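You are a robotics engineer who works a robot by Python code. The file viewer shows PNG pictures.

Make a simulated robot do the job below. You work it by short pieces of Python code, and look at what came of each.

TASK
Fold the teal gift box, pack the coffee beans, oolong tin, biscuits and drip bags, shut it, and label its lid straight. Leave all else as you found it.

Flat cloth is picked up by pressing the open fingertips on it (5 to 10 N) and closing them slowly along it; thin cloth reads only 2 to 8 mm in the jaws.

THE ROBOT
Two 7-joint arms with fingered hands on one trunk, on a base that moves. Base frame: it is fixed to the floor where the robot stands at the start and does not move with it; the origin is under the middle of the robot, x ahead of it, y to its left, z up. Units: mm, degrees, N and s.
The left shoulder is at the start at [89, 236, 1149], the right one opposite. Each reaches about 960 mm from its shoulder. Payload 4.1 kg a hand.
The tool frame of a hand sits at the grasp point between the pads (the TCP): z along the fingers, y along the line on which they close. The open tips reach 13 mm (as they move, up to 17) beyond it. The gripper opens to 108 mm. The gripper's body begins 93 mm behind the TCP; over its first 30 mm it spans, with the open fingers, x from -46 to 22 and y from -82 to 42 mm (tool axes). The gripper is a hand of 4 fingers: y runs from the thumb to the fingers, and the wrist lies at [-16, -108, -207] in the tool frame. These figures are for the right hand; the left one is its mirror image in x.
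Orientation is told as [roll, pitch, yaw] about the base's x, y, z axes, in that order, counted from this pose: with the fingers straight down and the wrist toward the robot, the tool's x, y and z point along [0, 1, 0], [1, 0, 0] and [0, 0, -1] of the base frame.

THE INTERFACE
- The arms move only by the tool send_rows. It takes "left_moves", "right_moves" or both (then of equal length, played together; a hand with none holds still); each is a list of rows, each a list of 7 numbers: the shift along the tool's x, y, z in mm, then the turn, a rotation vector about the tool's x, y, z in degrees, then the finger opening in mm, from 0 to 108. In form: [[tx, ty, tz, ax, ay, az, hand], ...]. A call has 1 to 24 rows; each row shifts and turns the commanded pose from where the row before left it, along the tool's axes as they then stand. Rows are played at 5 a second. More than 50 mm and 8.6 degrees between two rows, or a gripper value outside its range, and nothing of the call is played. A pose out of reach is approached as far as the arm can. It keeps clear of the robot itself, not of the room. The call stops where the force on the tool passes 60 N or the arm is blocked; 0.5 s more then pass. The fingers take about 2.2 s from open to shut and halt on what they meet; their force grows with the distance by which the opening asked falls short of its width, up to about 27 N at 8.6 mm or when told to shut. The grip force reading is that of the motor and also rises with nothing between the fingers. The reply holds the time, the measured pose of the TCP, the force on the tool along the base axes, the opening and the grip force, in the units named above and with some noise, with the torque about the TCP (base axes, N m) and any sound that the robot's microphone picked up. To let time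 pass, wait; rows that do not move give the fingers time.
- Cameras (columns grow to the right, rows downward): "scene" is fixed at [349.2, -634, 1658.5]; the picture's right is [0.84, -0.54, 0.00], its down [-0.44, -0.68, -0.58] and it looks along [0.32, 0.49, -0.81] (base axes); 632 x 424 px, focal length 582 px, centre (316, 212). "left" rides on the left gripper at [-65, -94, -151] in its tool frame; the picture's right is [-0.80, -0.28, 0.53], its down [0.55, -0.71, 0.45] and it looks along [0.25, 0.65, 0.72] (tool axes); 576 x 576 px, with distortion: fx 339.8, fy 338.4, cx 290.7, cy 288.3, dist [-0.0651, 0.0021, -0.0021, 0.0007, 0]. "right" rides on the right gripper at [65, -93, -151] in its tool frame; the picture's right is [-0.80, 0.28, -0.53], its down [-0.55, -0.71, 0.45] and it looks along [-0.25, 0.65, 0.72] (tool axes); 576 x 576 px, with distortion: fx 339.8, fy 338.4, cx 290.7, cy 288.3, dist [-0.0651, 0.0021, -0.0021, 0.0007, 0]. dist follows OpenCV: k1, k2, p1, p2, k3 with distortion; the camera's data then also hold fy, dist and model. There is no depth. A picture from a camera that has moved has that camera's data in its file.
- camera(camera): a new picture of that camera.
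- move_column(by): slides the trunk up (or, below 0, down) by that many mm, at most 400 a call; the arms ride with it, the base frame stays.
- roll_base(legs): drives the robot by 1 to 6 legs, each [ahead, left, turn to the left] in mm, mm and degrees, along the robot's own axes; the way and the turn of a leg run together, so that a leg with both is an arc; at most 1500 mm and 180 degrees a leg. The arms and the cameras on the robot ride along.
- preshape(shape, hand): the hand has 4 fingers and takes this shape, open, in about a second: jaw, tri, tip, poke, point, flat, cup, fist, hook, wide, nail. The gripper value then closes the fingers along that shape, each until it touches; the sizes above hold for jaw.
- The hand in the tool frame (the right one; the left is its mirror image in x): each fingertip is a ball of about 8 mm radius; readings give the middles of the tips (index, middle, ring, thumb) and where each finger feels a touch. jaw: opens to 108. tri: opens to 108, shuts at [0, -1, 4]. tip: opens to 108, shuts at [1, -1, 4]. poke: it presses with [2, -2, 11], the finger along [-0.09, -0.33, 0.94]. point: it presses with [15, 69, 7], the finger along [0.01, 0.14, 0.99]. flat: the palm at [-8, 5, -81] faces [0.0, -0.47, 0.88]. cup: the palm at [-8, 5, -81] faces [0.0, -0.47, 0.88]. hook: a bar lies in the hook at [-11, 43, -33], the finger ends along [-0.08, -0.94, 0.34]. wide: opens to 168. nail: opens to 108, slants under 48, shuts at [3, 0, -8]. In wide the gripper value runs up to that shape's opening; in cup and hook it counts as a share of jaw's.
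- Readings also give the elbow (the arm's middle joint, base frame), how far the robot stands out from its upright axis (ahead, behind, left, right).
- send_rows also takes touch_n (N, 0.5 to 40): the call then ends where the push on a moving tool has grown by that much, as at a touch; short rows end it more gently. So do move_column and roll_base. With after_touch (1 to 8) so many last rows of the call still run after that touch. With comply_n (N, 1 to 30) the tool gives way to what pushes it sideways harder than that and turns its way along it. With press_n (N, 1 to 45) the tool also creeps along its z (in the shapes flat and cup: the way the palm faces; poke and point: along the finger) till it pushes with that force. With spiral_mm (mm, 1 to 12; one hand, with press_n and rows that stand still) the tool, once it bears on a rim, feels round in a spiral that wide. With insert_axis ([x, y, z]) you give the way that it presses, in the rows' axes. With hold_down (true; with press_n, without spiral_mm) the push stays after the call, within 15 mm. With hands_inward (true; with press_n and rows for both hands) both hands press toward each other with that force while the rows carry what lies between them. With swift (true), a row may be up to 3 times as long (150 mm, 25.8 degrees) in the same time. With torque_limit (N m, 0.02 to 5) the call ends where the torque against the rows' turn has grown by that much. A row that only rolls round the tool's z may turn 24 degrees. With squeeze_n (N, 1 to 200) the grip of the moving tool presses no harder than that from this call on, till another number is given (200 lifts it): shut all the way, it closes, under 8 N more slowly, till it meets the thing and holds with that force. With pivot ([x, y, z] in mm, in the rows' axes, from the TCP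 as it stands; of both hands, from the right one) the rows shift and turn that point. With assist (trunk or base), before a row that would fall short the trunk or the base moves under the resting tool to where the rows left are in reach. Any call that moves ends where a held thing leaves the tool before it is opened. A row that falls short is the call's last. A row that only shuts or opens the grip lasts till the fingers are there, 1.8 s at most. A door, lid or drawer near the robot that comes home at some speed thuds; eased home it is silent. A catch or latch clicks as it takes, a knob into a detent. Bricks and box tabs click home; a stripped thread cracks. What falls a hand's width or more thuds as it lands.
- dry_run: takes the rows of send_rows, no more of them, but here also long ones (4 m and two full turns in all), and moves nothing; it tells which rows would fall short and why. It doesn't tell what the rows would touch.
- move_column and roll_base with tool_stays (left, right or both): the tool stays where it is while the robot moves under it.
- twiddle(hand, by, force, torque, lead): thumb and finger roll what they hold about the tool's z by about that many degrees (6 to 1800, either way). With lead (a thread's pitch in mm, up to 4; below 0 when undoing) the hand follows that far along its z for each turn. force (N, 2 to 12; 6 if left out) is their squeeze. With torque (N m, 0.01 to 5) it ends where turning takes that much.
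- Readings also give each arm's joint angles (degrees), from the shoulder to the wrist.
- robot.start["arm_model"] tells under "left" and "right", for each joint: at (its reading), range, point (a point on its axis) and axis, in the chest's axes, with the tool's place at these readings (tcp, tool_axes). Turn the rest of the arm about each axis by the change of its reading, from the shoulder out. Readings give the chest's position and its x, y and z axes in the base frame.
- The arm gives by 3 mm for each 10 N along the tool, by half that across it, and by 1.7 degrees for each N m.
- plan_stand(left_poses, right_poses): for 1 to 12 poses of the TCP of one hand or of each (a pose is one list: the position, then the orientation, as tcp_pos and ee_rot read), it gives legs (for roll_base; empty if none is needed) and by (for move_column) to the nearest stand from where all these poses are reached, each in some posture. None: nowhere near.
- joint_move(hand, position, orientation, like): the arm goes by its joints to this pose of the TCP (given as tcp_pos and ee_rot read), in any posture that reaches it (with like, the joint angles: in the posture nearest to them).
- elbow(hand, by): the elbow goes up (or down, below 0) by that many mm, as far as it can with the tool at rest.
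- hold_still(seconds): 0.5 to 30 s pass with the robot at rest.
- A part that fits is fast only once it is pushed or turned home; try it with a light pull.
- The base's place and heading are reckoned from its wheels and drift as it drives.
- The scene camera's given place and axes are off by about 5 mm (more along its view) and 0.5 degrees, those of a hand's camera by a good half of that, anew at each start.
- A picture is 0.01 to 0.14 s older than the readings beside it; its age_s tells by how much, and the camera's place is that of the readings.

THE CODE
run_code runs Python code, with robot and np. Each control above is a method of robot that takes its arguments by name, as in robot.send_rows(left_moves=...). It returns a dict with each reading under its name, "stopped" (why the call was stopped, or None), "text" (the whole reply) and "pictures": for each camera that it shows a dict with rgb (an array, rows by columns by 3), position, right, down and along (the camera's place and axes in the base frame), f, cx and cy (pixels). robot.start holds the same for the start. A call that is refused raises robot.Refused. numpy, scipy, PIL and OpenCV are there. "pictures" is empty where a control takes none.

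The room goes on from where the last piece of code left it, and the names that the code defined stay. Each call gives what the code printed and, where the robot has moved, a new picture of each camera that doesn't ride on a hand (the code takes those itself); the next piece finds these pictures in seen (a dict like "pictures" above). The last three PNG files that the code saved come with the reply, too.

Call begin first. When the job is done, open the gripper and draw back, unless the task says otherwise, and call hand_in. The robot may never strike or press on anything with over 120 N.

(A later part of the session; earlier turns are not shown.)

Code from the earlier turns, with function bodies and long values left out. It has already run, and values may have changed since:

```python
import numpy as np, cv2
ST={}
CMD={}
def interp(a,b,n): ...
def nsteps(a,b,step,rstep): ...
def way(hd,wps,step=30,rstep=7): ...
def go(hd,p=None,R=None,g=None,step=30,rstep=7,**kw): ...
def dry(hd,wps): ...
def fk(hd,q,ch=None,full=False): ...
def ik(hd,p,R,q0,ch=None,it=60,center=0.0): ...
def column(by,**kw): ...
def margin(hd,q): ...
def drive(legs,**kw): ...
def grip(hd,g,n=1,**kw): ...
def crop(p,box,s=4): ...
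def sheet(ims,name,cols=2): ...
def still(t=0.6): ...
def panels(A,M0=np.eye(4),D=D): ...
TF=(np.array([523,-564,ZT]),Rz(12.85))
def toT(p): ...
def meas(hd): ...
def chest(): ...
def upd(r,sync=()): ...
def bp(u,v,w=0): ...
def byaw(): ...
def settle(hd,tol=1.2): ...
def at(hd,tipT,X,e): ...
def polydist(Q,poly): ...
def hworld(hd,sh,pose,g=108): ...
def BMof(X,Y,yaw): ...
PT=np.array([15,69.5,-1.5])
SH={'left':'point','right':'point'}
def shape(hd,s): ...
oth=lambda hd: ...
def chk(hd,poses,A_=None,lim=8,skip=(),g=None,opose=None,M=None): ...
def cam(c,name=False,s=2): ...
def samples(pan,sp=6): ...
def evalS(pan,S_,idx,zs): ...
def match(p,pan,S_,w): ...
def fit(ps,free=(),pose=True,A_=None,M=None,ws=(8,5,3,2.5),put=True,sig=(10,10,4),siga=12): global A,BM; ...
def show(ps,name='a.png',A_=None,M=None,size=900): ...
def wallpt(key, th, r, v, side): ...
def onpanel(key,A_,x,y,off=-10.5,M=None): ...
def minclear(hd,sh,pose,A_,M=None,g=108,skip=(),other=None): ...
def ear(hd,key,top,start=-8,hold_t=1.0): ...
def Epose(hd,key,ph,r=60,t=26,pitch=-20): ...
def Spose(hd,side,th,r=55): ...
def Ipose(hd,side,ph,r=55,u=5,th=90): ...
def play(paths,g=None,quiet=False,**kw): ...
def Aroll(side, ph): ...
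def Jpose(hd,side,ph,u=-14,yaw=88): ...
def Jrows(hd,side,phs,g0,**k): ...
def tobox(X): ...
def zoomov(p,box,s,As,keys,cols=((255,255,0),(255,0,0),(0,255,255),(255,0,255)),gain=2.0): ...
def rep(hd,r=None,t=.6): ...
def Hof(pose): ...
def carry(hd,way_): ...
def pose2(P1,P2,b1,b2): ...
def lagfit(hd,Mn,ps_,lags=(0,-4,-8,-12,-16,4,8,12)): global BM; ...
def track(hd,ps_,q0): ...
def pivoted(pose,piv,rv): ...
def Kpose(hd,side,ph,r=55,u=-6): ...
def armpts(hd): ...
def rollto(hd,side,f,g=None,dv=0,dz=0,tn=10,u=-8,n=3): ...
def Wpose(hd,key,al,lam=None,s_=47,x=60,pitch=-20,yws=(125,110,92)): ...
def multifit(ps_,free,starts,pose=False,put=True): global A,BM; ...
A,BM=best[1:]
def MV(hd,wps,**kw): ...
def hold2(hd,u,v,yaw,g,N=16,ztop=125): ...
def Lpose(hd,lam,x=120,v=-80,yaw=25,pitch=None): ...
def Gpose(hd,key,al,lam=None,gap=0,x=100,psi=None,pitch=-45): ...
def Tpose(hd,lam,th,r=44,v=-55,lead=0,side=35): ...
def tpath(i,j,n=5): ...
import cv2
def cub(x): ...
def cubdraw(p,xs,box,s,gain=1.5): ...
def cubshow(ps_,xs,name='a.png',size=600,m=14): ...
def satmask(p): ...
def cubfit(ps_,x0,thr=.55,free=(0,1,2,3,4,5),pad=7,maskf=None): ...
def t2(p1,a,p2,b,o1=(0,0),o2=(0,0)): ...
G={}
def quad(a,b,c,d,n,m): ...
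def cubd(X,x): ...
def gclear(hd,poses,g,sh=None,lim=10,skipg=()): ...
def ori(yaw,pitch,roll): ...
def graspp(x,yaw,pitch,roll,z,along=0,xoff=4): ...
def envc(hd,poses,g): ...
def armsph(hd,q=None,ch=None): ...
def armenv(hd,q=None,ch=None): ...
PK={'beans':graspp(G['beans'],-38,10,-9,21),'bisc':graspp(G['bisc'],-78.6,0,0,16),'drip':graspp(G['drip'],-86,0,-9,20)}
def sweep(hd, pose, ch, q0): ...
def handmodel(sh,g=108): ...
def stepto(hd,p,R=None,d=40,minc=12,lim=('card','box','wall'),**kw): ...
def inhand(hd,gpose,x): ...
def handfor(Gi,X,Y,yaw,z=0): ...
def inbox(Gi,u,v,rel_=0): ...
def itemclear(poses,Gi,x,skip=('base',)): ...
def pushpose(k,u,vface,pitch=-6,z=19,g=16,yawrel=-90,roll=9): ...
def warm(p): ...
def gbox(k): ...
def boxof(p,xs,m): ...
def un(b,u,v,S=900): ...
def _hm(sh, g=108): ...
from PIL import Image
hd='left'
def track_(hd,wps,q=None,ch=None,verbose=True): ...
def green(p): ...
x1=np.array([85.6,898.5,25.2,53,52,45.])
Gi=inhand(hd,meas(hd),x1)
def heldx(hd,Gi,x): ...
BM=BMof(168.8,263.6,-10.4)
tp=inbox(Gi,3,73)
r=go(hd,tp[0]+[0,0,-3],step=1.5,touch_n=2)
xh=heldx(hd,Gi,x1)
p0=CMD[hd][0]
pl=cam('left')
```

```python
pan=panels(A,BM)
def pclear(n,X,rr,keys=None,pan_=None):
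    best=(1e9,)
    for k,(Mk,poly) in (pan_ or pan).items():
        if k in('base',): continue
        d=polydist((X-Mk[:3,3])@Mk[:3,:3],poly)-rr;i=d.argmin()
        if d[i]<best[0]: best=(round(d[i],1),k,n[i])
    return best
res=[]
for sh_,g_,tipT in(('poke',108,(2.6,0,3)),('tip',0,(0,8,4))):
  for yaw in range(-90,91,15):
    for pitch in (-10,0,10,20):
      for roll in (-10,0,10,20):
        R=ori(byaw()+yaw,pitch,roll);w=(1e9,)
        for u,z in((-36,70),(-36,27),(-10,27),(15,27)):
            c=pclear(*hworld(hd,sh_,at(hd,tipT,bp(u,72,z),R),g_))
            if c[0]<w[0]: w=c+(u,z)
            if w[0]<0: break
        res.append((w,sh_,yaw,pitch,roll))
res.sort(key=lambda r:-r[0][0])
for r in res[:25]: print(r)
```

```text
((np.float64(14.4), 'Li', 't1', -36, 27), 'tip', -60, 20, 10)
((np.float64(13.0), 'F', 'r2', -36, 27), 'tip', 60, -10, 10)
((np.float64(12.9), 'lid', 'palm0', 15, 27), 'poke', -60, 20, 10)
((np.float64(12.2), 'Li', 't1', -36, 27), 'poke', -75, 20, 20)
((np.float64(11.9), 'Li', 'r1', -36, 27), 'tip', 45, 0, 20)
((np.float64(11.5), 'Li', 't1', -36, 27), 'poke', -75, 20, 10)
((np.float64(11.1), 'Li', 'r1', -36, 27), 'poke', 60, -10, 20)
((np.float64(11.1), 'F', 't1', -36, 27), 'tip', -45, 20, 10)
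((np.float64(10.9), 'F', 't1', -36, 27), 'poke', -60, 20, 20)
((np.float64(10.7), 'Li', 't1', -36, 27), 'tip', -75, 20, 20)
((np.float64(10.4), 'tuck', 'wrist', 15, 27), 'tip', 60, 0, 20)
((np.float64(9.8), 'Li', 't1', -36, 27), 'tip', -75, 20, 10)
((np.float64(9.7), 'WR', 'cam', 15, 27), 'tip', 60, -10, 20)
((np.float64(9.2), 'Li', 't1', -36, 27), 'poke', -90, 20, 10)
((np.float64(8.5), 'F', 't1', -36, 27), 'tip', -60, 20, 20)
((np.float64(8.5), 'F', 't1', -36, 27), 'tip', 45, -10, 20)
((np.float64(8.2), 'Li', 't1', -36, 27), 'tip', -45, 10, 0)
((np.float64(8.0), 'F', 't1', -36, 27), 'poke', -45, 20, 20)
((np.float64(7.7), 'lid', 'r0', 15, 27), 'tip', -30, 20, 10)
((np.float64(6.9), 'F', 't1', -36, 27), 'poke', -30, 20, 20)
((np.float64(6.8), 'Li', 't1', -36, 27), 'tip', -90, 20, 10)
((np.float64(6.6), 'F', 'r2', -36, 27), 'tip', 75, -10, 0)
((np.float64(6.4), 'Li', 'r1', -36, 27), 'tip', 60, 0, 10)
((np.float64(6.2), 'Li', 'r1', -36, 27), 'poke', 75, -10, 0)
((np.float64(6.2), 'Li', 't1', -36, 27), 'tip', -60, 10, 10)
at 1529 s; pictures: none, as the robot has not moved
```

```python
Rp=ori(byaw()-60,20,10);tipT=(2.6,0,3)
def PP(u,z,v=72): return at(hd,tipT,bp(u,v,z),Rp)
for u in(-40,-36,-33,-31,-29):
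    n,X,rr=hworld(hd,'poke',PP(u,25));d=cubd(X,G['tin'])-rr;print(u,n[d.argmin()],d.min().round(1),tobox(X[d.argmin()]).round())
MV(hd,[(bp(-55,60,165),None)])
shape(hd,'poke')
wps=[PP(-50,150,60),PP(-38,90),PP(-38,25)]
print(chk(hd,way(hd,wps,10,4),lim=20),gclear(hd,way(hd,wps,10,4),108));track_(hd,wps+[PP(15,25)]);dry(hd,wps+[PP(15,25)]);
```

```text
-40 m1 -2.3 [[-18.  45.  54.]]
-36 m1 -2.3 [[-14.  45.  54.]]
-33 i1 -2.8 [[-29.  51.  41.]]
-31 i1 -4.8 [[-27.  51.  41.]]
-29 i1 -6.8 [[-25.  51.  41.]]
left poke [[-3.2, 2.1, 4.3], [9.1, -3.4, -44.4], [27.1, -8.4, -53.7], [-6.8, -0.6, -42.4]] 0.0
{'F': (16.0, 't1', 30), 'Ls': (16.0, 't1', 30), 'Li': (15.0, 't1', 30), 'base': (15.0, 'itip', 30), 'table': (17.0, 'itip', 30)} {'tin': (-2, 'm1', 30)}
[126. 332. 164.] 0.0 [ 62.  20. -82. 109.  21. -90.  83.] 25 341 165 205
[127. 332. 162.] 0.0 [ 64.  21. -82. 109.  25. -86.  77.] 29 342 158 215
[128. 332. 161.] 0.0 [ 66.  22. -83. 108.  29. -82.  71.] 33 344 150 224
[129. 332. 160.] 0.0 [ 67.  23. -83. 107.  33. -78.  64.] 37 343 141 234
[130. 332. 158.] 0.0 [ 69.  23. -84. 106.  38. -75.  57.] 38 337 133 243
[130. 332. 157.] 0.0 [ 71.  24. -84. 105.  43. -71.  49.] 39 331 124 253
[131. 332. 156.] 0.0 [ 73.  23. -85. 103.  49. -69.  41.] 41 326 115 264
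[132. 331. 155.] 0.0 [ 75.  23. -86. 101.  55. -67.  33.] 43 322 107 274
[133. 331. 153.] 0.0 [ 77.  22. -86.  99.  61. -65.  24.] 45 318 98 283
[140. 336. 123.] 0.0 [ 74.  21. -88.  96.  59. -63.  23.] 44 298 83 261
[147. 341.  93.] 0.0 [ 72.  20. -89.  93.  57. -60.  21.] 43 279 74 239
[147. 341.  61.] 0.0 [ 70.  19. -91.  89.  55. -58.  20.] 42 266 77 216
[147. 341.  28.] 0.0 [ 67.  17. -92.  85.  53. -55.  19.] 40 253 69 194
[173. 336.  28.] 0.0 [ 69.  15. -92.  79.  57. -53.  15.] 38 239 48 199
[199. 331.  28.] 0.0 [ 70.  12. -91.  72.  62. -52.   9.] 35 226 29 205
every row is in reach
left fingertips at the last pose, as now bent (base frame): [[641.0, -195.0, 804.0], [650.0, -203.0, 853.0], [663.0, -195.0, 866.0], [637.0, -212.0, 847.0]]
at 1531 s; pictures: scene
```

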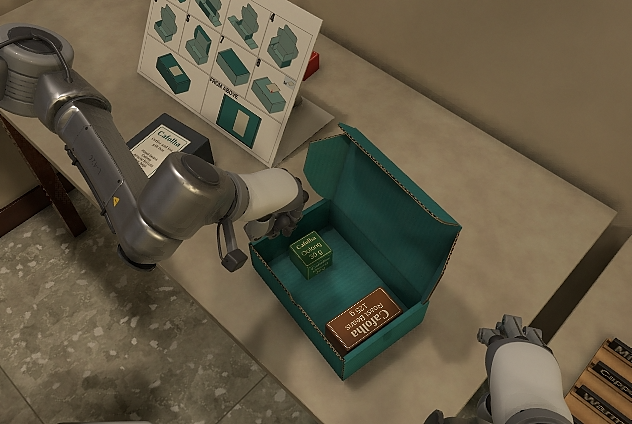

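```python
res=[]
def tinat(u): 
    x=G['tin'].copy();x[:2]=bp(u,71.6)[:2];return x
for sh_,g_,tipT in(('poke',108,(2.6,0,3)),('tip',4,(0,0,3)),('tip',20,(0,0,3))):
  for yaw in range(-105,106,15):
    for pitch in (-10,0,10,20):
      for roll in (-10,0,5,10,15,20):
       for z in (26,33):
        R=ori(byaw()+yaw,pitch,roll);w=(1e9,)
        # contact
        u=-45
        for _ in range(4):
            n,X,rr=hworld(hd,sh_,at(hd,tipT,bp(u,72,z),R),g_);d=cubd(X,G['tin'])-rr;u+=d.min()
        if abs(d.min())>.7 or u<-42 or u>-25: continue
        j=d.argmin();cb=tobox(X[j])[0]
        if cb[2]>40 or abs(cb[1]-71.6)>10: continue
        oth_=min(d[i] for i in range(len(n)) if X[i,2]>52)
        if oth_<3: continue
        for du,zz in((-6,70),(-6,z),(20,z),(45,z)):
            c=pclear(*hworld(hd,sh_,at(hd,tipT,bp(u+du,72,zz),R),g_))
            if c[0]<w[0]: w=c+(du,zz)
            if w[0]<0: break
        res.append((w,sh_,g_,yaw,pitch,roll,z,round(u,1),n[j],cb.round(),round(oth_)))
res.sort(key=lambda r:-r[0][0])
for r in res[:20]: print(r)
```

```text
((np.float64(14.9), 'Li', 't1', -6, 33), 'poke', 108, -75, 20, 15, 33, np.float64(-30.9), 'itip', array([-31.,  72.,  33.]), 7)
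((np.float64(14.9), 'Li', 't1', -6, 33), 'poke', 108, -75, 20, 20, 33, np.float64(-30.9), 'itip', array([-31.,  72.,  33.]), 8)
((np.float64(14.0), 'Li', 't1', -6, 33), 'tip', 4, -90, 20, 10, 33, np.float64(-31.0), 'itip', array([-31.,  63.,  29.]), 5)
((np.float64(12.2), 'Li', 't1', -6, 33), 'poke', 108, -90, 20, 10, 33, np.float64(-30.9), 'itip', array([-31.,  72.,  33.]), 8)
((np.float64(11.8), 'Li', 't1', -6, 33), 'poke', 108, -90, 20, 15, 33, np.float64(-30.9), 'itip', array([-31.,  72.,  33.]), 9)
((np.float64(8.8), 'F', 'i0', -6, 33), 'tip', 4, -90, 20, 15, 33, np.float64(-31.1), 'itip', array([-31.,  63.,  29.]), 6)
((np.float64(8.2), 'Li', 't1', -6, 26), 'poke', 108, -90, 20, 15, 26, np.float64(-30.9), 'itip', array([-31.,  72.,  26.]), 4)
((np.float64(6.3), 'F', 'i0', -6, 33), 'poke', 108, -90, 20, 20, 33, np.float64(-30.9), 'itip', array([-31.,  72.,  33.]), 10)
((np.float64(6.3), 'F', 'i0', -6, 26), 'tip', 4, -90, 20, 15, 26, np.float64(-31.1), 'itip', array([-31.,  63.,  22.]), 5)
((np.float64(5.1), 'tuck', 'wrist', 45, 33), 'poke', 108, -105, 20, 10, 33, np.float64(-30.9), 'itip', array([-31.,  72.,  33.]), 11)
((np.float64(4.5), 'Li', 't1', -6, 33), 'tip', 4, -90, 10, 15, 33, np.float64(-31.1), 'itip', array([-31.,  62.,  30.]), 10)
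((np.float64(4.2), 'Li', 't1', -6, 33), 'tip', 4, -90, 10, 20, 33, np.float64(-31.2), 'itip', array([-31.,  62.,  30.]), 11)
((np.float64(4.0), 'Li', 't1', -6, 33), 'poke', 108, -75, 10, 20, 33, np.float64(-30.9), 'itip', array([-31.,  72.,  33.]), 12)
((np.float64(3.9), 'F', 'i0', -6, 26), 'poke', 108, -105, 20, 10, 26, np.float64(-30.9), 'itip', array([-31.,  72.,  26.]), 5)
((np.float64(3.9), 'Li', 't1', -6, 33), 'poke', 108, -75, 10, 15, 33, np.float64(-30.9), 'itip', array([-31.,  72.,  33.]), 12)
((np.float64(3.4), 'F', 'i0', -6, 26), 'poke', 108, -90, 20, 20, 26, np.float64(-30.9), 'itip', array([-31.,  72.,  26.]), 6)
((np.float64(2.8), 'F', 'i0', -6, 33), 'tip', 4, -90, 20, 20, 33, np.float64(-31.2), 'itip', array([-31.,  63.,  29.]), 7)
((np.float64(2.7), 'Li', 't1', -6, 26), 'tip', 4, -90, 10, 10, 26, np.float64(-31.0), 'itip', array([-31.,  62.,  23.]), 5)
((np.float64(2.2), 'Li', 't1', -6, 26), 'tip', 4, -90, 10, 15, 26, np.float64(-31.1), 'itip', array([-31.,  62.,  23.]), 6)
((np.float64(2.0), 'F', 'i0', -6, 33), 'poke', 108, -105, 20, 15, 33, np.float64(-30.9), 'itip', array([-31.,  72.,  33.]), 12)
at 1531 s; pictures: none, as the robot has not moved
```

```python
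Rp=ori(byaw()-80,20,15)
wps=[PP(-45,150,65),PP(-38,90),PP(-38,31)]
ps_=way(hd,wps+[PP(15,31)],8,4)
print(chk(hd,ps_,lim=20),gclear(hd,way(hd,wps,10,4),108));o=track_(hd,wps+[PP(15,31)],verbose=False);print(o[-1])
MV(hd,wps[:1],step=15,rstep=5);settle(hd)
MV(hd,wps[1:],step=8,touch_n=3);settle(hd)
pl=cam('left');ims=[crop(pl,(100,150,576,576),1.5)]
MV(hd,[PP(-6,31)],step=3,touch_n=3);rep(hd)
pl=cam('left');ims.append(crop(pl,(100,150,576,576),1.5));sheet(ims,'b.png')
sc=cam('scene');cubshow([pl,sc],[tinat(3.6+25)],m=30)
```

```text
{'Ls': (13.0, 't1', 37), 'Li': (12.0, 't1', 37), 'F': (17.0, 'i0', 37)} {'tin': (8, 'm1', 34)}
(array([196., 331.,  34.]), np.float64(0.0), array([ 75.,  15., -99.,  77.,  66., -43.,  -7.]), 38, 232, 37, 222)
F [ 0.3 -0.2  0.3] w 0.0 108.0 gf 0.2 None tcp [-7.1 70.5 33.5] []
at 1545 s; pictures: scene, b.png, a.png
```

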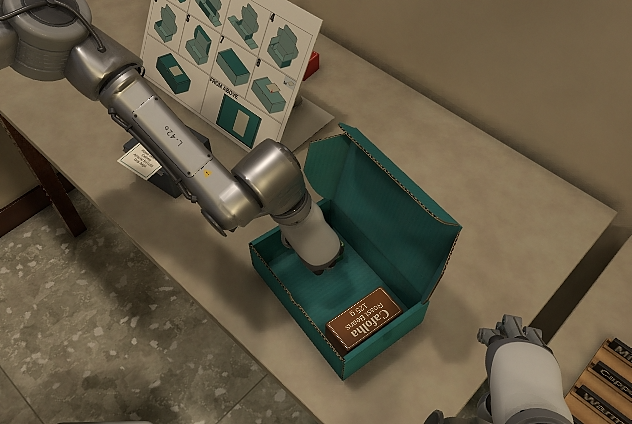

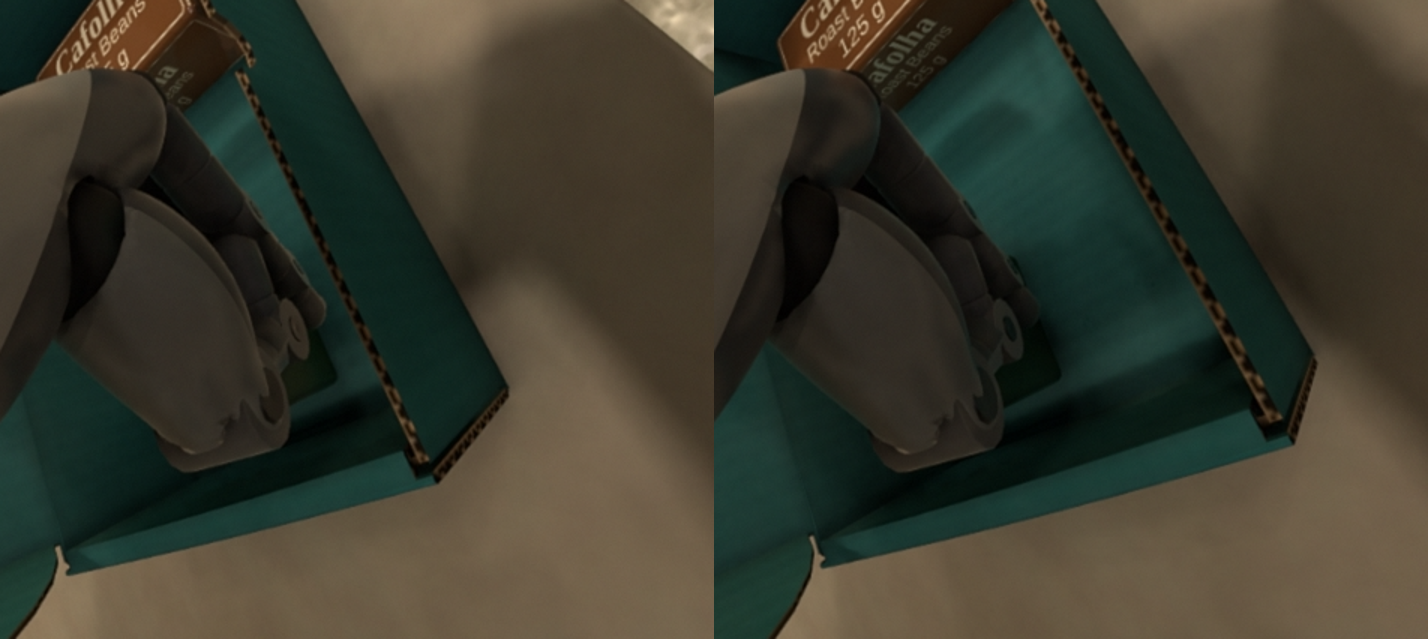

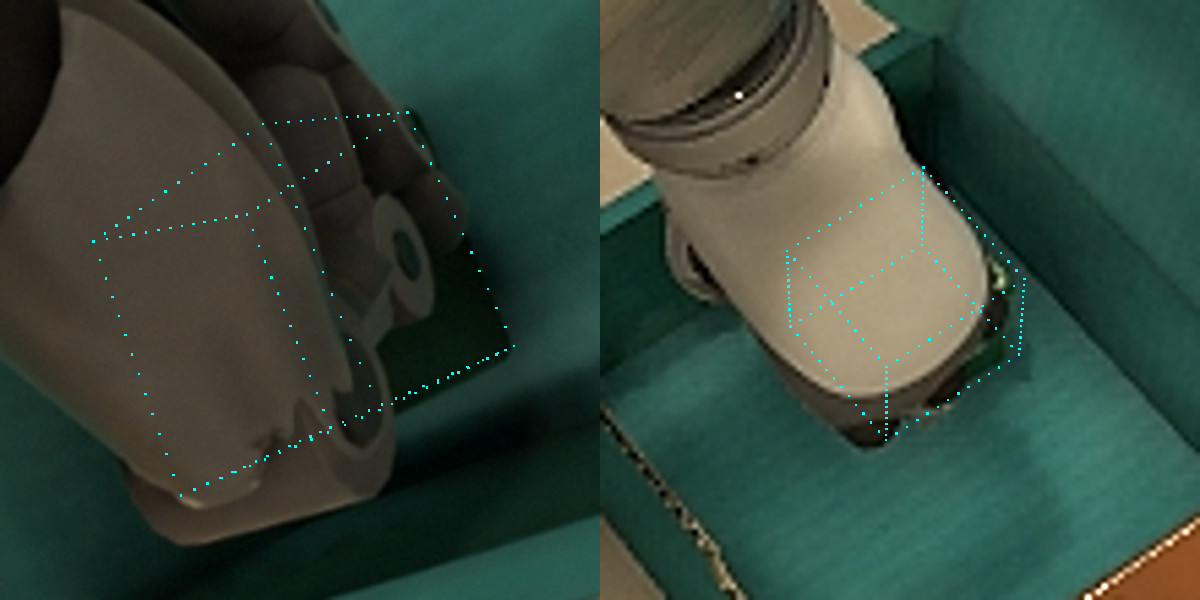

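```python
MV(hd,[PP(14,31,72.5)],step=3,touch_n=2.5);rep(hd)
G['tin']=tinat(3.6+45)
MV(hd,[PP(4,33),PP(-25,80),PP(-45,150,65)],step=10)
MV(hd,[(bp(-50,-10,175),ori(byaw(),0,0))],step=15,rstep=6);settle(hd)
pl=cam('left');sc=cam('scene')
fit([pl],[],put=False)
cubshow([pl,sc],[G['tin'],G['beans']],m=30,size=750)
```

```text
F [ 0.1 -0.1 -0.1] w 0.0 108.0 gf 0.1 None tcp [13.  72.6 34. ] []
fit [167.9 261.1 -10.3] {} [143] med 0.39
at 1556 s; pictures: scene, a.png
```

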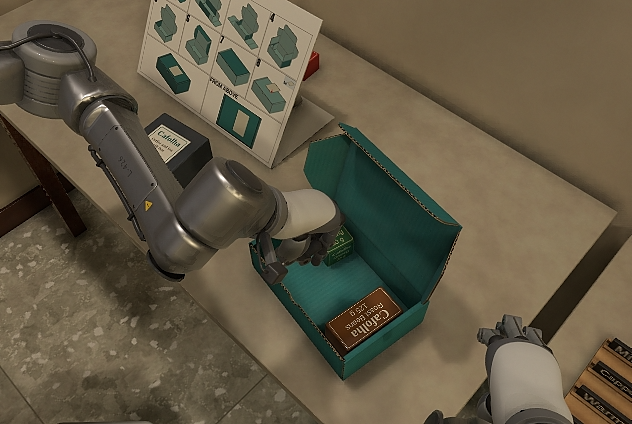

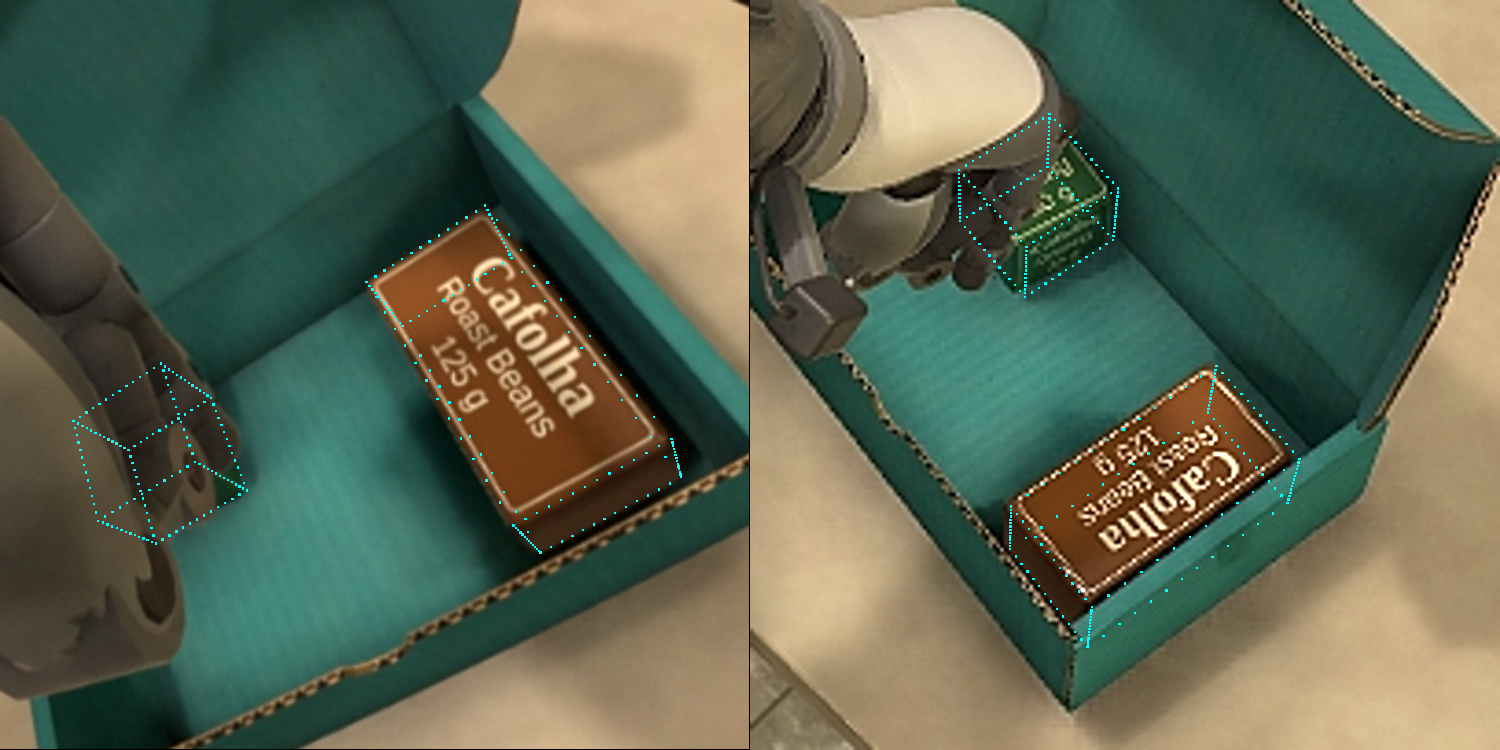

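```python
print(toT(ST['chest position']),ST['robot x, y, heading'],ST['trunk travel left (down, up)'],ST['left_joint angles'],ST['right_joint angles'],toT(ST['left_elbow']),toT(ST['right_elbow']))
print(chest()); print(TF)
```

```text
[-432.2  427.3  511.2] [0.8, -242.1, 12.2] [-799.0, 141.0] [66.3, 12.4, -80.4, 102.9, 27.7, -90.6, 93.2] [6.3, 40.8, 21.3, 123.1, 65.6, -88.2, -13.4] [  5.8 640.  361.5] [-307.5  -68.6  231.9]
(array([-432.2,  427.3,  511.2]), array([[ 1.,  0.,  0.],
       [-0.,  1., -0.],
       [-0.,  0.,  1.]]))
(array([ 522.8, -561.4,  780.5]), array([[ 1. , -0.2,  0. ],
       [ 0.2,  1. ,  0. ],
       [ 0. ,  0. ,  1. ]]))
at 1556 s; pictures: none, as the robot has not moved
```

```python
chN=(np.array([-60,520,641.]),np.eye(3));ch0=(np.array([-432,427,641.]),np.eye(3))
def simpath(hd,start,wps,q,ch,pr=True):
    cur=start;out=[]
    for w in wps:
        for ww in interp(cur,w,max(1,nsteps(cur,w,40,8))):
            q,e=ik(hd,*ww,q,ch);c=armenv(hd,q,ch);out.append((ww[0].round(),round(e,3),q.round(),round(margin(hd,q).min()),c['card'],c['wall'],fk(hd,q,ch,True)[2][3].round()))
        cur=w
        if pr: print(*out[-1])
    print('min card',min(o[4] for o in out),'margin',min(o[3] for o in out),'err',max(o[1] for o in out));return q
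q=np.array(ST['left_joint angles']);st=(CMD[hd][0]+[0,0,130],CMD[hd][1])
tv=(np.array([60,520,370.]),ori(-30,0,0))
q1=simpath(hd,st,[tv],q,ch0)
d=chN[0]-ch0[0];tv2=(tv[0]+d,tv[1])
gp=PK['bisc']
q2=simpath(hd,tv2,[(gp[0]+[-20,-20,330],gp[1]),(gp[0]+[0,0,250],gp[1]),(gp[0]+[0,0,150],gp[1]),(gp[0]+[0,0,70],gp[1]),gp],q1,chN)
sw=sweep(hd,gp,chN,q2);print([(round(z),armenv(hd,q,chN)['card'],round(q[5])) for z,q in sw[::3]])
SH[hd]='jaw';print(envc(hd,[(gp[0]+[0,0,z],gp[1]) for z in range(0,330,20)],75));SH[hd]='poke'
```

```text
[ 60. 520. 370.] 0.0 [ 58.  58. -75. 141.  33. -73.  72.] 3 457 615 [-77. 925. 569.]
min card 407 margin 3 err 0.0
[551. 800. 349.] 0.001 [ 70.  72. -78. 102. 118. -47. -48.] 42 227 66 [ 259. 1062.  667.]
[571. 820. 269.] 0.0 [ 63.  66. -78.  90. 119. -46. -58.] 45 172 46 [ 276. 1047.  618.]
[571. 820. 169.] 0.0 [ 56.  57. -78.  80. 118. -43. -67.] 46 111 46 [ 287. 1021.  555.]
[571. 820.  89.] 0.0 [ 50.  48. -75.  66. 119. -44. -77.] 45 84 46 [293. 986. 497.]
[571. 820.  19.] 0.0 [ 47.  37. -70.  45. 121. -49. -90.] 43 35 41 [300. 928. 444.]
min card 35 margin 5 err 0.001
[(359, -16, -78), (360, -16, -76), (363, -13, -81), (366, -12, -71), (372, -6, -82), (378, -5, -66), (384, 2, -82), (392, 9, -82), (400, 8, -59), (407, 11, -57), (415, 27, -79), (422, 35, -77), (429, 41, -76), (435, 47, -74), (439, 52, -73), (444, 35, -49), (459, 47, -47), (470, 57, -46), (477, 65, -46)]
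{'table': (7.0, 'mtip'), 'wall': (39.0, 'wrist'), 'card': (34.0, 'cam')}
at 1556 s; pictures: none, as the robot has not moved
```

```python
MV(hd,[(bp(-60,40,200),None)])
shape(hd,'jaw')
column(130)
stepto(hd,(100,520,375),ori(-30,0,0),d=60)
print(meas('right')[0],toT(ST['chest position']),armenv('right'))
```

```text
left jaw [[-8.1, 60.7, 4.5], [9.4, 58.6, 4.8], [29.3, 53.2, 2.3], [7.4, -57.4, 2.7]] 104.2
t=1559.9 stop=
  left p=[118.3 312.1 328.1] r=[ -0.2   0.  -10.3] F=[ 0.6 -0.4  0.7] w=105.9 gf=0.1 q=[ 66  20 -78 112  29 -93  92]
  right p=[ 91.9 -22.2 378.2] r=[ 0.4 -9.9 29.9] F=[0.4 0.6 0.5] w=103.6 gf=0.0 q=[  6  41  21 123  66 -88 -13]
[ 99. 520. 377.] {'card': 433, 'wall': 580, 'box': 364, 'cam': 657, 'disp': 415} elbow [-68. 924. 576.] [ 59.  58. -72. 137.  37. -71.  68.]
[ 91.2 -19.9 378. ] [-431.5  427.5  642.7] {'card': 752, 'wall': 611, 'box': 362, 'cam': 276, 'disp': 747}
at 1565 s; pictures: scene
```

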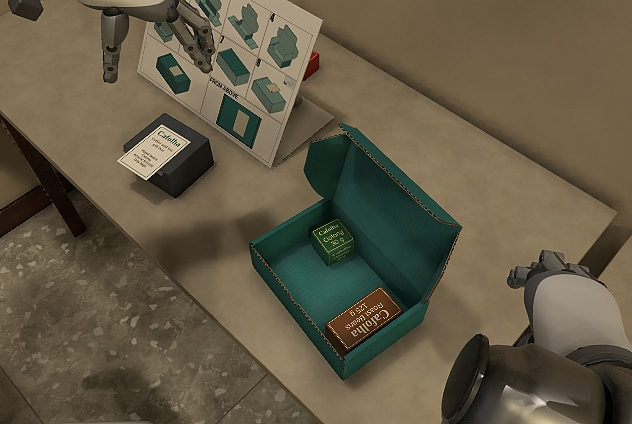

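```python
drive([[368,95,0]],touch_n=8)
print(toT(ST['chest position']),meas('left')[0],meas('right')[0],armenv('left'),armenv('right'))
```

```text
t=1572.8 stop=
  left p=[458.6 608.2 376.4] r=[  0.5  -0.1 -30. ] F=[-0.3 -0.   0.1] w=105.9 gf=0.1 q=[ 59  58 -72 137  37 -71  68]
  right p=[448.4  64.2 379. ] r=[  0.3 -10.   29.7] F=[0.5 0.4 0.9] w=103.6 gf=0.0 q=[  6  41  21 123  66 -88 -14]
[331.2, -75.4, 11.8] [337.0, -74.5, 1423.7]
[-72.8 516.1 643.2] [458.6 608.2 376.4] [448.4  64.2 379. ] {'card': 230, 'wall': 221, 'box': 378, 'cam': 780, 'disp': 420} {'card': 546, 'wall': 254, 'box': 152, 'cam': 366, 'disp': 570}
at 1573 s; pictures: scene
```

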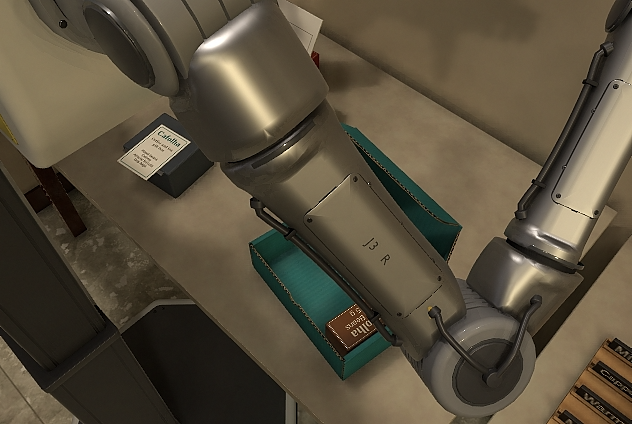

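```python
drive([[14,8,0]],touch_n=8)
gp=PK['bisc']
stepto(hd,gp[0]+[-20,-20,335],gp[1],d=50,minc=25)
stepto(hd,gp[0]+[-3,-15,220],gp[1],d=40,minc=25)
still(.5);pl=cam('left');Image.fromarray(pl['rgb']).resize((864,864),Image.LANCZOS).save('b.png')
cubshow([pl],[G['bisc'],G['drip']],m=30,size=800)
```

```text
t=1574.4 stop=
  left p=[473.2 614.3 377.4] r=[  0.5   0.  -30. ] F=[-0.3 -0.4  0.1] w=105.9 gf=0.1 q=[ 59  58 -72 137  37 -71  68]
  right p=[463.   73.9 378.5] r=[  0.3 -10.   29.7] F=[-0.2 -0.5  0.3] w=103.6 gf=0.0 q=[  6  41  21 123  66 -88 -14]
[342.6, -63.1, 11.8] [349.9, -63.4, 1422.3]
[550. 799. 354.] {'card': 230, 'wall': 70, 'box': 547, 'cam': 791, 'disp': 506} elbow [ 253. 1074.  653.] [ 63.  74. -69. 105. 113. -49. -45.]
[566. 806. 238.] {'card': 145, 'wall': 52, 'box': 546, 'cam': 792, 'disp': 434} elbow [ 270. 1048.  584.] [ 55.  64. -71.  93. 111. -45. -54.]
at 1584 s; pictures: scene, b.png, a.png
```

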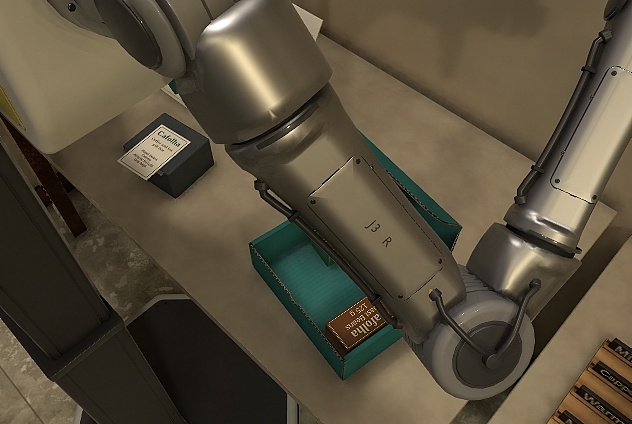

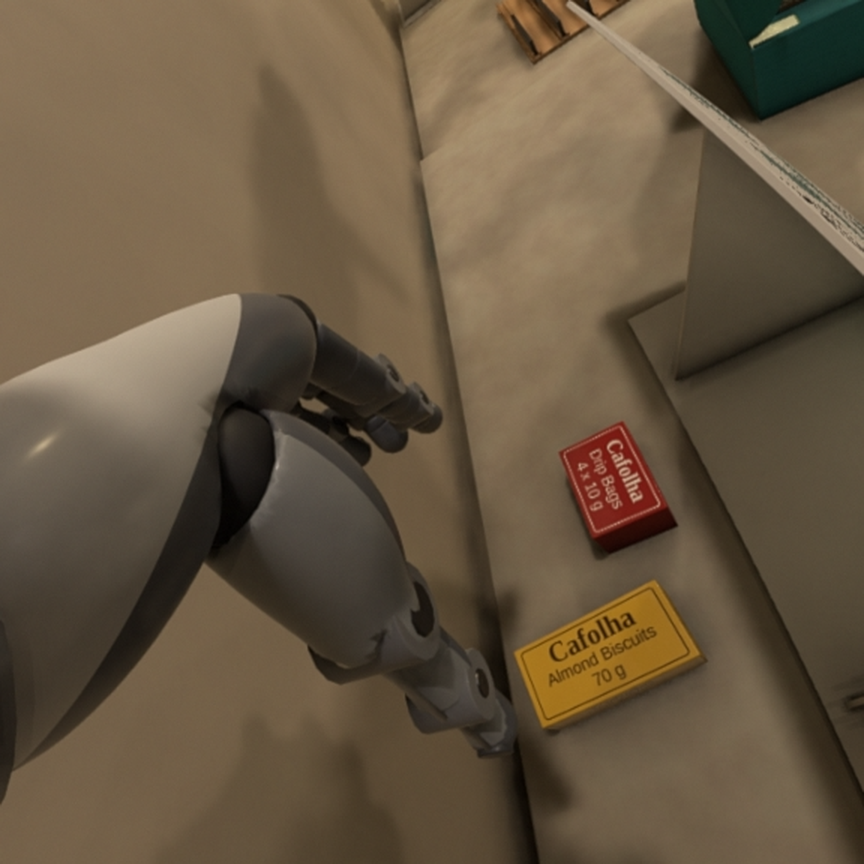

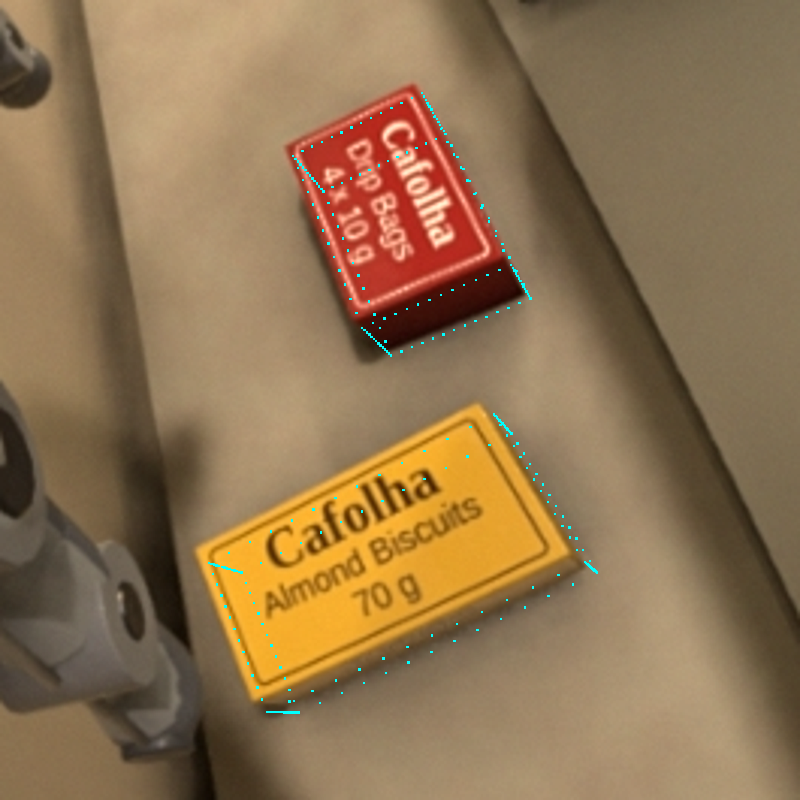

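```python
v1=pl
stepto(hd,gp[0]+[-3,-70,160],gp[1],d=40,minc=25);still(.5);v2=cam('left')
stepto(hd,gp[0]+[0,10,120],gp[1],d=40,minc=25);still(.5);v3=cam('left')
xb=cubfit([v1,v2,v3],G['bisc']+[3,-3,0,0,0,0],thr=.62)
def red(p):
    f=cv2.GaussianBlur(p['rgb'].astype(np.float32),(0,0),.6);return f[...,0]>f[...,1]*1.6
xd=cubfit([v1,v2,v3],G['drip']+[2,-2,0,0,0,0],maskf=red)
cubshow([v1,v2,v3],[xb,xd],m=20,size=600)
```

```text
[567. 751. 178.] {'card': 109, 'wall': 53, 'box': 487, 'cam': 792, 'disp': 384} elbow [ 296. 1015.  548.] [ 54.  56. -76.  90. 105. -39. -50.]
[570. 830. 137.] {'card': 96, 'wall': 51, 'box': 546, 'cam': 791, 'disp': 383} elbow [ 273. 1023.  521.] [ 48.  56. -70.  77. 114. -45. -69.]
[577.6 816.9  10.9 109.   51.1  34.6] med 0.88
[533.9 702.8  93.5  77.8  55.6  39.5] med 0.41
at 1590 s; pictures: scene, a.png
```

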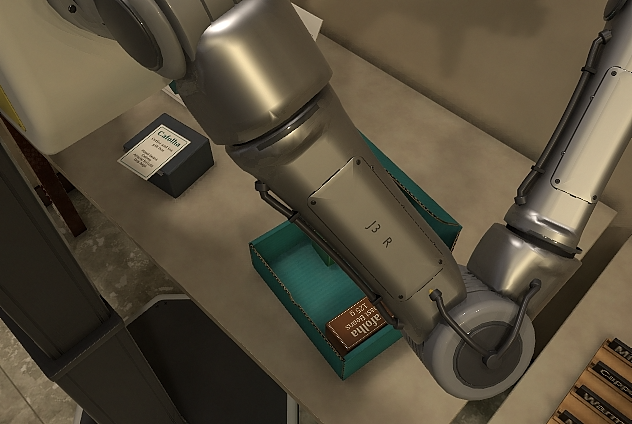

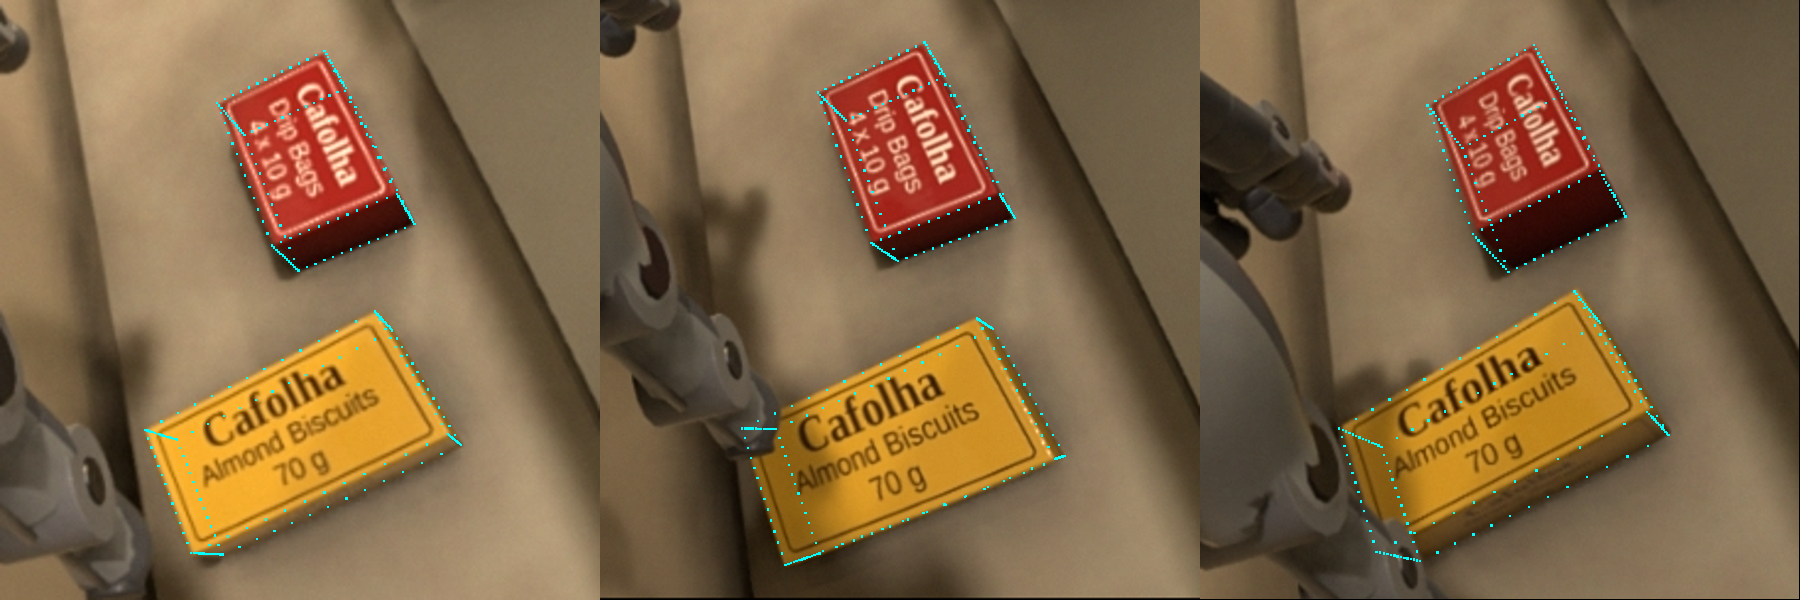

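```python
G['bisc']=np.array([577.6,816.8,10.9,109,51,33.]);G['drip']=np.array([533.9,702.8,93.5,77,55,39.5]);xb=G['bisc'].copy()
q0=np.array(ST['left_joint angles']);ch=chest()
for pitch in(-6,0,6):
  for roll in(0,5,9):
    for along in(0,-10):
        gp=graspp(xb,xb[2]-90,pitch,roll,18,along=along);ps_=[(gp[0]+[0,0,z],gp[1]) for z in range(0,330,30)]
        e=envc(hd,ps_,72);gc=gclear(hd,ps_,72,lim=25,skipg=('bisc',))
        sw=sweep(hd,gp,ch,q0);sw=[(armenv(hd,q,ch)['card'],round(z),round(q[5])) for z,q in sw[::2] if q[5]<0]
        Gi=inhand(hd,gp,xb);out=[]
        for u,v in((-8,4),):
            tp=inbox(Gi,u,v);pp_=[(tp[0]+BM[:3,:3]@[du,0,z],tp[1]) for du,z in((0,0),(0,20),(0,50),(-5,80),(-25,105))]
            c=chk(hd,pp_,g=66,lim=25);out.append(({k:v_[:2] for k,v_ in c.items() if k not in('base','table')},gclear(hd,pp_,66,lim=15,skipg=('bisc','drip'))))
        print(pitch,roll,along,e,gc,max(sw) if sw else None,'\n     ',out)
```

```text
-6 0 0 {'table': (6.0, 'ttip'), 'wall': (39.0, 'wrist'), 'card': (37.0, 'cam')} {'drip': (20, 'i2', 0)} (54, 458, -53) 
      [({'WL': (-14.0, 'wrist'), 'tuck': (14.0, 'wrist')}, {'beans': (-7, 'm1', 0)})]
-6 0 -10 {'table': (6.0, 'ttip'), 'wall': (49.0, 'wrist'), 'card': (27.0, 'cam')} {'drip': (15, 'i2', 0)} (54, 468, -49) 
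      [({'WL': (-4.0, 'wrist'), 'tuck': (23.0, 'wrist')}, {'beans': (-7, 'm1', 0)})]
-6 5 0 {'table': (6.0, 'ttip'), 'wall': (48.0, 'r2'), 'card': (25.0, 'cam')} {'drip': (19, 'i2', 0)} (50, 472, -43) 
      [({'WL': (4.0, 'wrist')}, {'beans': (-7, 'm1', 0)})]
-6 5 -10 {'table': (6.0, 'ttip'), 'wall': (58.0, 'r2'), 'card': (16.0, 'cam')} {'drip': (15, 'i2', 0)} (46, 476, -40) 
      [({'WL': (14.0, 'wrist')}, {'beans': (-7, 'm1', 0)})]
-6 9 0 {'table': (6.0, 'ttip'), 'wall': (50.0, 'r2'), 'card': (14.0, 'cam')} {'drip': (19, 'i1', 0)} (42, 475, -37) 
      [({'WL': (18.0, 'wrist')}, {'beans': (-7, 'm1', 0)})]
-6 9 -10 {'table': (6.0, 'ttip'), 'wall': (59.0, 'r2'), 'card': (4.0, 'cam')} {'drip': (14, 'i2', 0)} (40, 439, -78) 
      [({}, {'beans': (-7, 'm1', 0)})]
0 0 0 {'table': (9.0, 'mtip'), 'wall': (35.0, 'wrist'), 'card': (36.0, 'cam')} {'drip': (19, 'i1', 0)} (67, 479, -45) 
      [({'WL': (-5.0, 'wrist'), 'tuck': (7.0, 'wrist')}, {'beans': (-9, 'm1', 0)})]
0 0 -10 {'table': (9.0, 'mtip'), 'wall': (45.0, 'wrist'), 'card': (26.0, 'cam')} {'drip': (14, 'i1', 0)} (69, 490, -42) 
      [({'WL': (4.0, 'wrist'), 'tuck': (17.0, 'wrist')}, {'beans': (-9, 'm1', 0)})]
0 5 0 {'table': (8.0, 'itip'), 'wall': (48.0, 'r2'), 'card': (23.0, 'cam')} {'drip': (18, 'i1', 0)} (64, 494, -36) 
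      [({'WL': (12.0, 'wrist'), 'tuck': (25.0, 'wrist')}, {'beans': (-9, 'm1', 0)})]
0 5 -10 {'table': (8.0, 'itip'), 'wall': (58.0, 'r2'), 'card': (14.0, 'cam')} {'drip': (13, 'i1', 0)} (59, 499, -33) 
      [({'WL': (21.0, 'wrist')}, {'beans': (-9, 'm1', 0)})]
0 9 0 {'table': (7.0, 'itip'), 'wall': (49.0, 'r2'), 'card': (12.0, 'cam')} {'drip': (17, 'i1', 0)} (55, 498, -29) 
      [({'WL': (25.0, 'wrist')}, {'beans': (-9, 'm1', 0)})]
0 9 -10 {'table': (7.0, 'itip'), 'wall': (59.0, 'r2'), 'card': (4.0, 'cam')} {'drip': (13, 'i1', 0)} (48, 502, -27) 
      [({}, {'beans': (-9, 'm1', 0)})]
6 0 0 {'table': (4.0, 'mtip'), 'wall': (31.0, 'wrist'), 'card': (35.0, 'cam')} {'drip': (17, 'i1', 0)} (80, 499, -39) 
      [({'WL': (11.0, 'wrist'), 'tuck': (4.0, 'wrist')}, {'beans': (-11, 'm1', 0)})]
6 0 -10 {'table': (4.0, 'mtip'), 'wall': (41.0, 'wrist'), 'card': (25.0, 'cam')} {'drip': (12, 'i1', 0)} (75, 506, -36) 
      [({'WL': (18.0, 'wrist'), 'tuck': (14.0, 'wrist')}, {'beans': (-11, 'm1', 0)})]
6 5 0 {'table': (3.0, 'itip'), 'wall': (46.0, 'palm0'), 'card': (20.0, 'cam')} {'drip': (15, 'i1', 0)} (75, 514, -30) 
      [({'WL': (25.0, 'wrist'), 'tuck': (22.0, 'wrist')}, {'beans': (-11, 'm1', 0)})]
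6 5 -10 {'table': (3.0, 'itip'), 'wall': (56.0, 'palm0'), 'card': (11.0, 'cam')} {'drip': (10, 'i1', 0)} (66, 519, -27) 
      [({}, {'beans': (-11, 'm1', 0)})]
6 9 0 {'table': (2.0, 'itip'), 'wall': (49.0, 'r2'), 'card': (10.0, 'cam')} {'drip': (14, 'i1', 0)} (60, 519, -23) 
      [({}, {'beans': (-11, 'm1', 0)})]
6 9 -10 {'table': (2.0, 'itip'), 'wall': (59.0, 'r2'), 'card': (-0.0, 'cam')} {'drip': (10, 'i1', 0)} (51, 523, -21) 
      [({}, {'beans': (-11, 'm1', 0)})]
at 1590 s; pictures: none, as the robot has not moved
```

```python
gp=graspp(xb,xb[2]-90,0,5,19)
grip(hd,74)
def elbow(hd,by):
    r=upd(robot.elbow(hand=hd,by=by));print('elbow',toT(ST[hd+'_elbow']).round(),armenv(hd),np.round(ST[hd+'_joint angles']),r['stopped']);return r
stepto(hd,gp[0]+[0,0,90],gp[1],d=30,minc=25)
elbow(hd,30)
stepto(hd,gp[0]+[0,0,45],gp[1],d=25,minc=25);settle(hd)
v4=cam('left');cubshow([v4],[xb,G['drip']],m=60,size=800)
```

```text
left grip 74 -> 75.7 0.0 [[-9.7, 43.7, 4.7], [10.2, 44.6, 4.0], [27.0, 44.7, -0.3], [5.2, -44.2, 2.3]]
[571. 816. 110.] {'card': 80, 'wall': 61, 'box': 513, 'cam': 791, 'disp': 355} elbow [ 273. 1017.  505.] [ 46.  54. -71.  79. 108. -38. -68.]
elbow [ 298. 1011.  538.] {'card': 80, 'wall': 62, 'box': 518, 'cam': 792, 'disp': 355} [ 55.  55. -85.  78. 122. -32. -74.] None
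[572. 815.  65.] {'card': 63, 'wall': 62, 'box': 514, 'cam': 792, 'disp': 336} elbow [296. 991. 502.] [ 51.  50. -82.  69. 123. -34. -81.]
at 1597 s; pictures: scene, a.png
```

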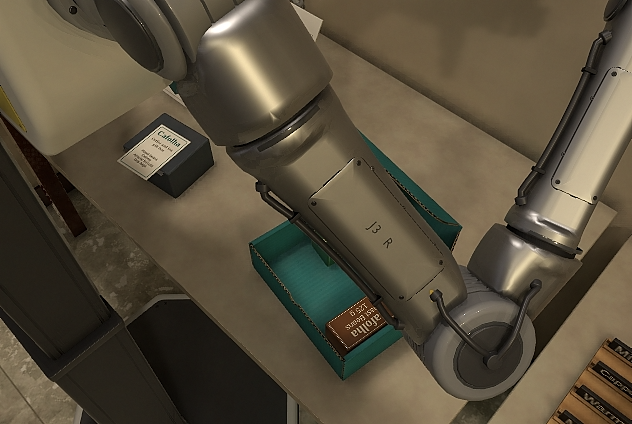

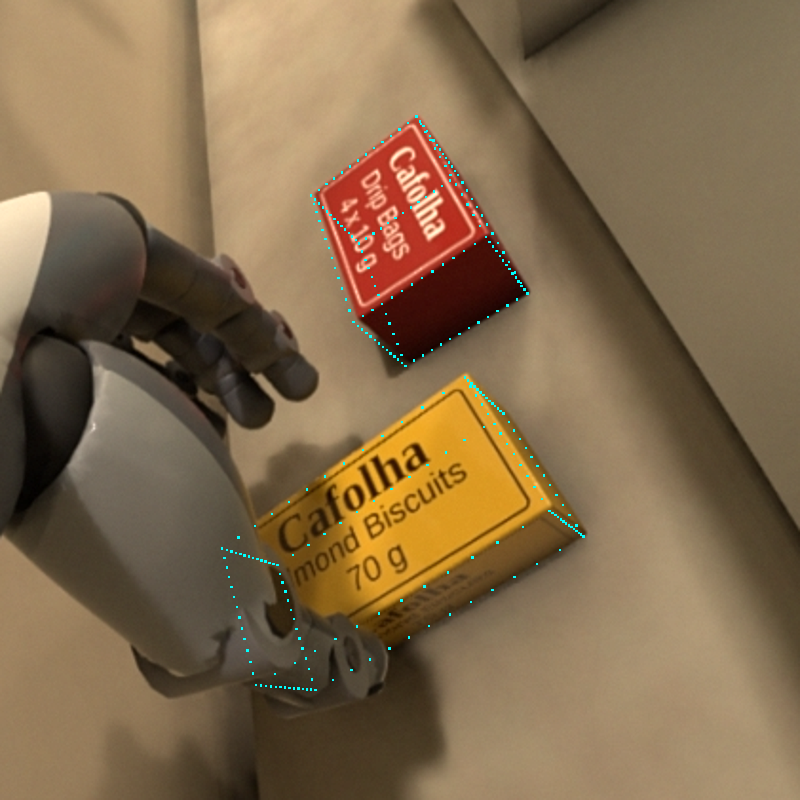

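```python
stepto(hd,gp[0],gp[1],d=16,minc=20,touch_n=3,allow=3,step=6);settle(hd)
grip(hd,0,n=2,squeeze_n=10);rep(hd)
Gi=inhand(hd,meas(hd),xb)
v5=cam('left')
stepto(hd,gp[0]+[0,0,40],gp[1],d=20,minc=20,allow=0);rep(hd)
v6=cam('left');sheet(cubshow([v5],[xb],m=30,name=None)+cubshow([v6],[heldx(hd,Gi,xb)],m=30,name=None),'a.png')
```

```text
[576. 817.  22.] {'card': 36, 'wall': 57, 'box': 517, 'cam': 793, 'disp': 326} elbow [299. 958. 460.] [ 47.  43. -76.  56. 123. -39. -88.]
left grip 0 -> 44.4 10.2 [[-8.6, 28.0, 5.1], [10.2, 27.6, 4.1], [27.2, 28.2, 0.5], [2.1, -36.6, 3.1]]
F [ 0.1 -0.1 -0.1] w 43.8 0.0 gf 10.1 [[-8.6, 21.4, 4.1], [9.7, 21.7, 3.7], [27.2, 21.8, 0.6], [2.9, -30.1, 3.4]] tcp [297.6 616.3  22.1] []
[573. 816.  61.] {'card': 63, 'wall': 58, 'box': 514, 'cam': 792, 'disp': 337} elbow [298. 985. 495.] [ 50.  49. -81.  68. 123. -34. -81.]
F [ 0.1 -0.  -0.7] w 43.8 0.0 gf 9.5 [[-7.9, 20.9, 3.5], [10.1, 21.1, 4.9], [27.0, 21.6, 1.1], [2.9, -30.1, 2.6]] tcp [297.  616.5  61. ] []
at 1607 s; pictures: scene, a.png
```

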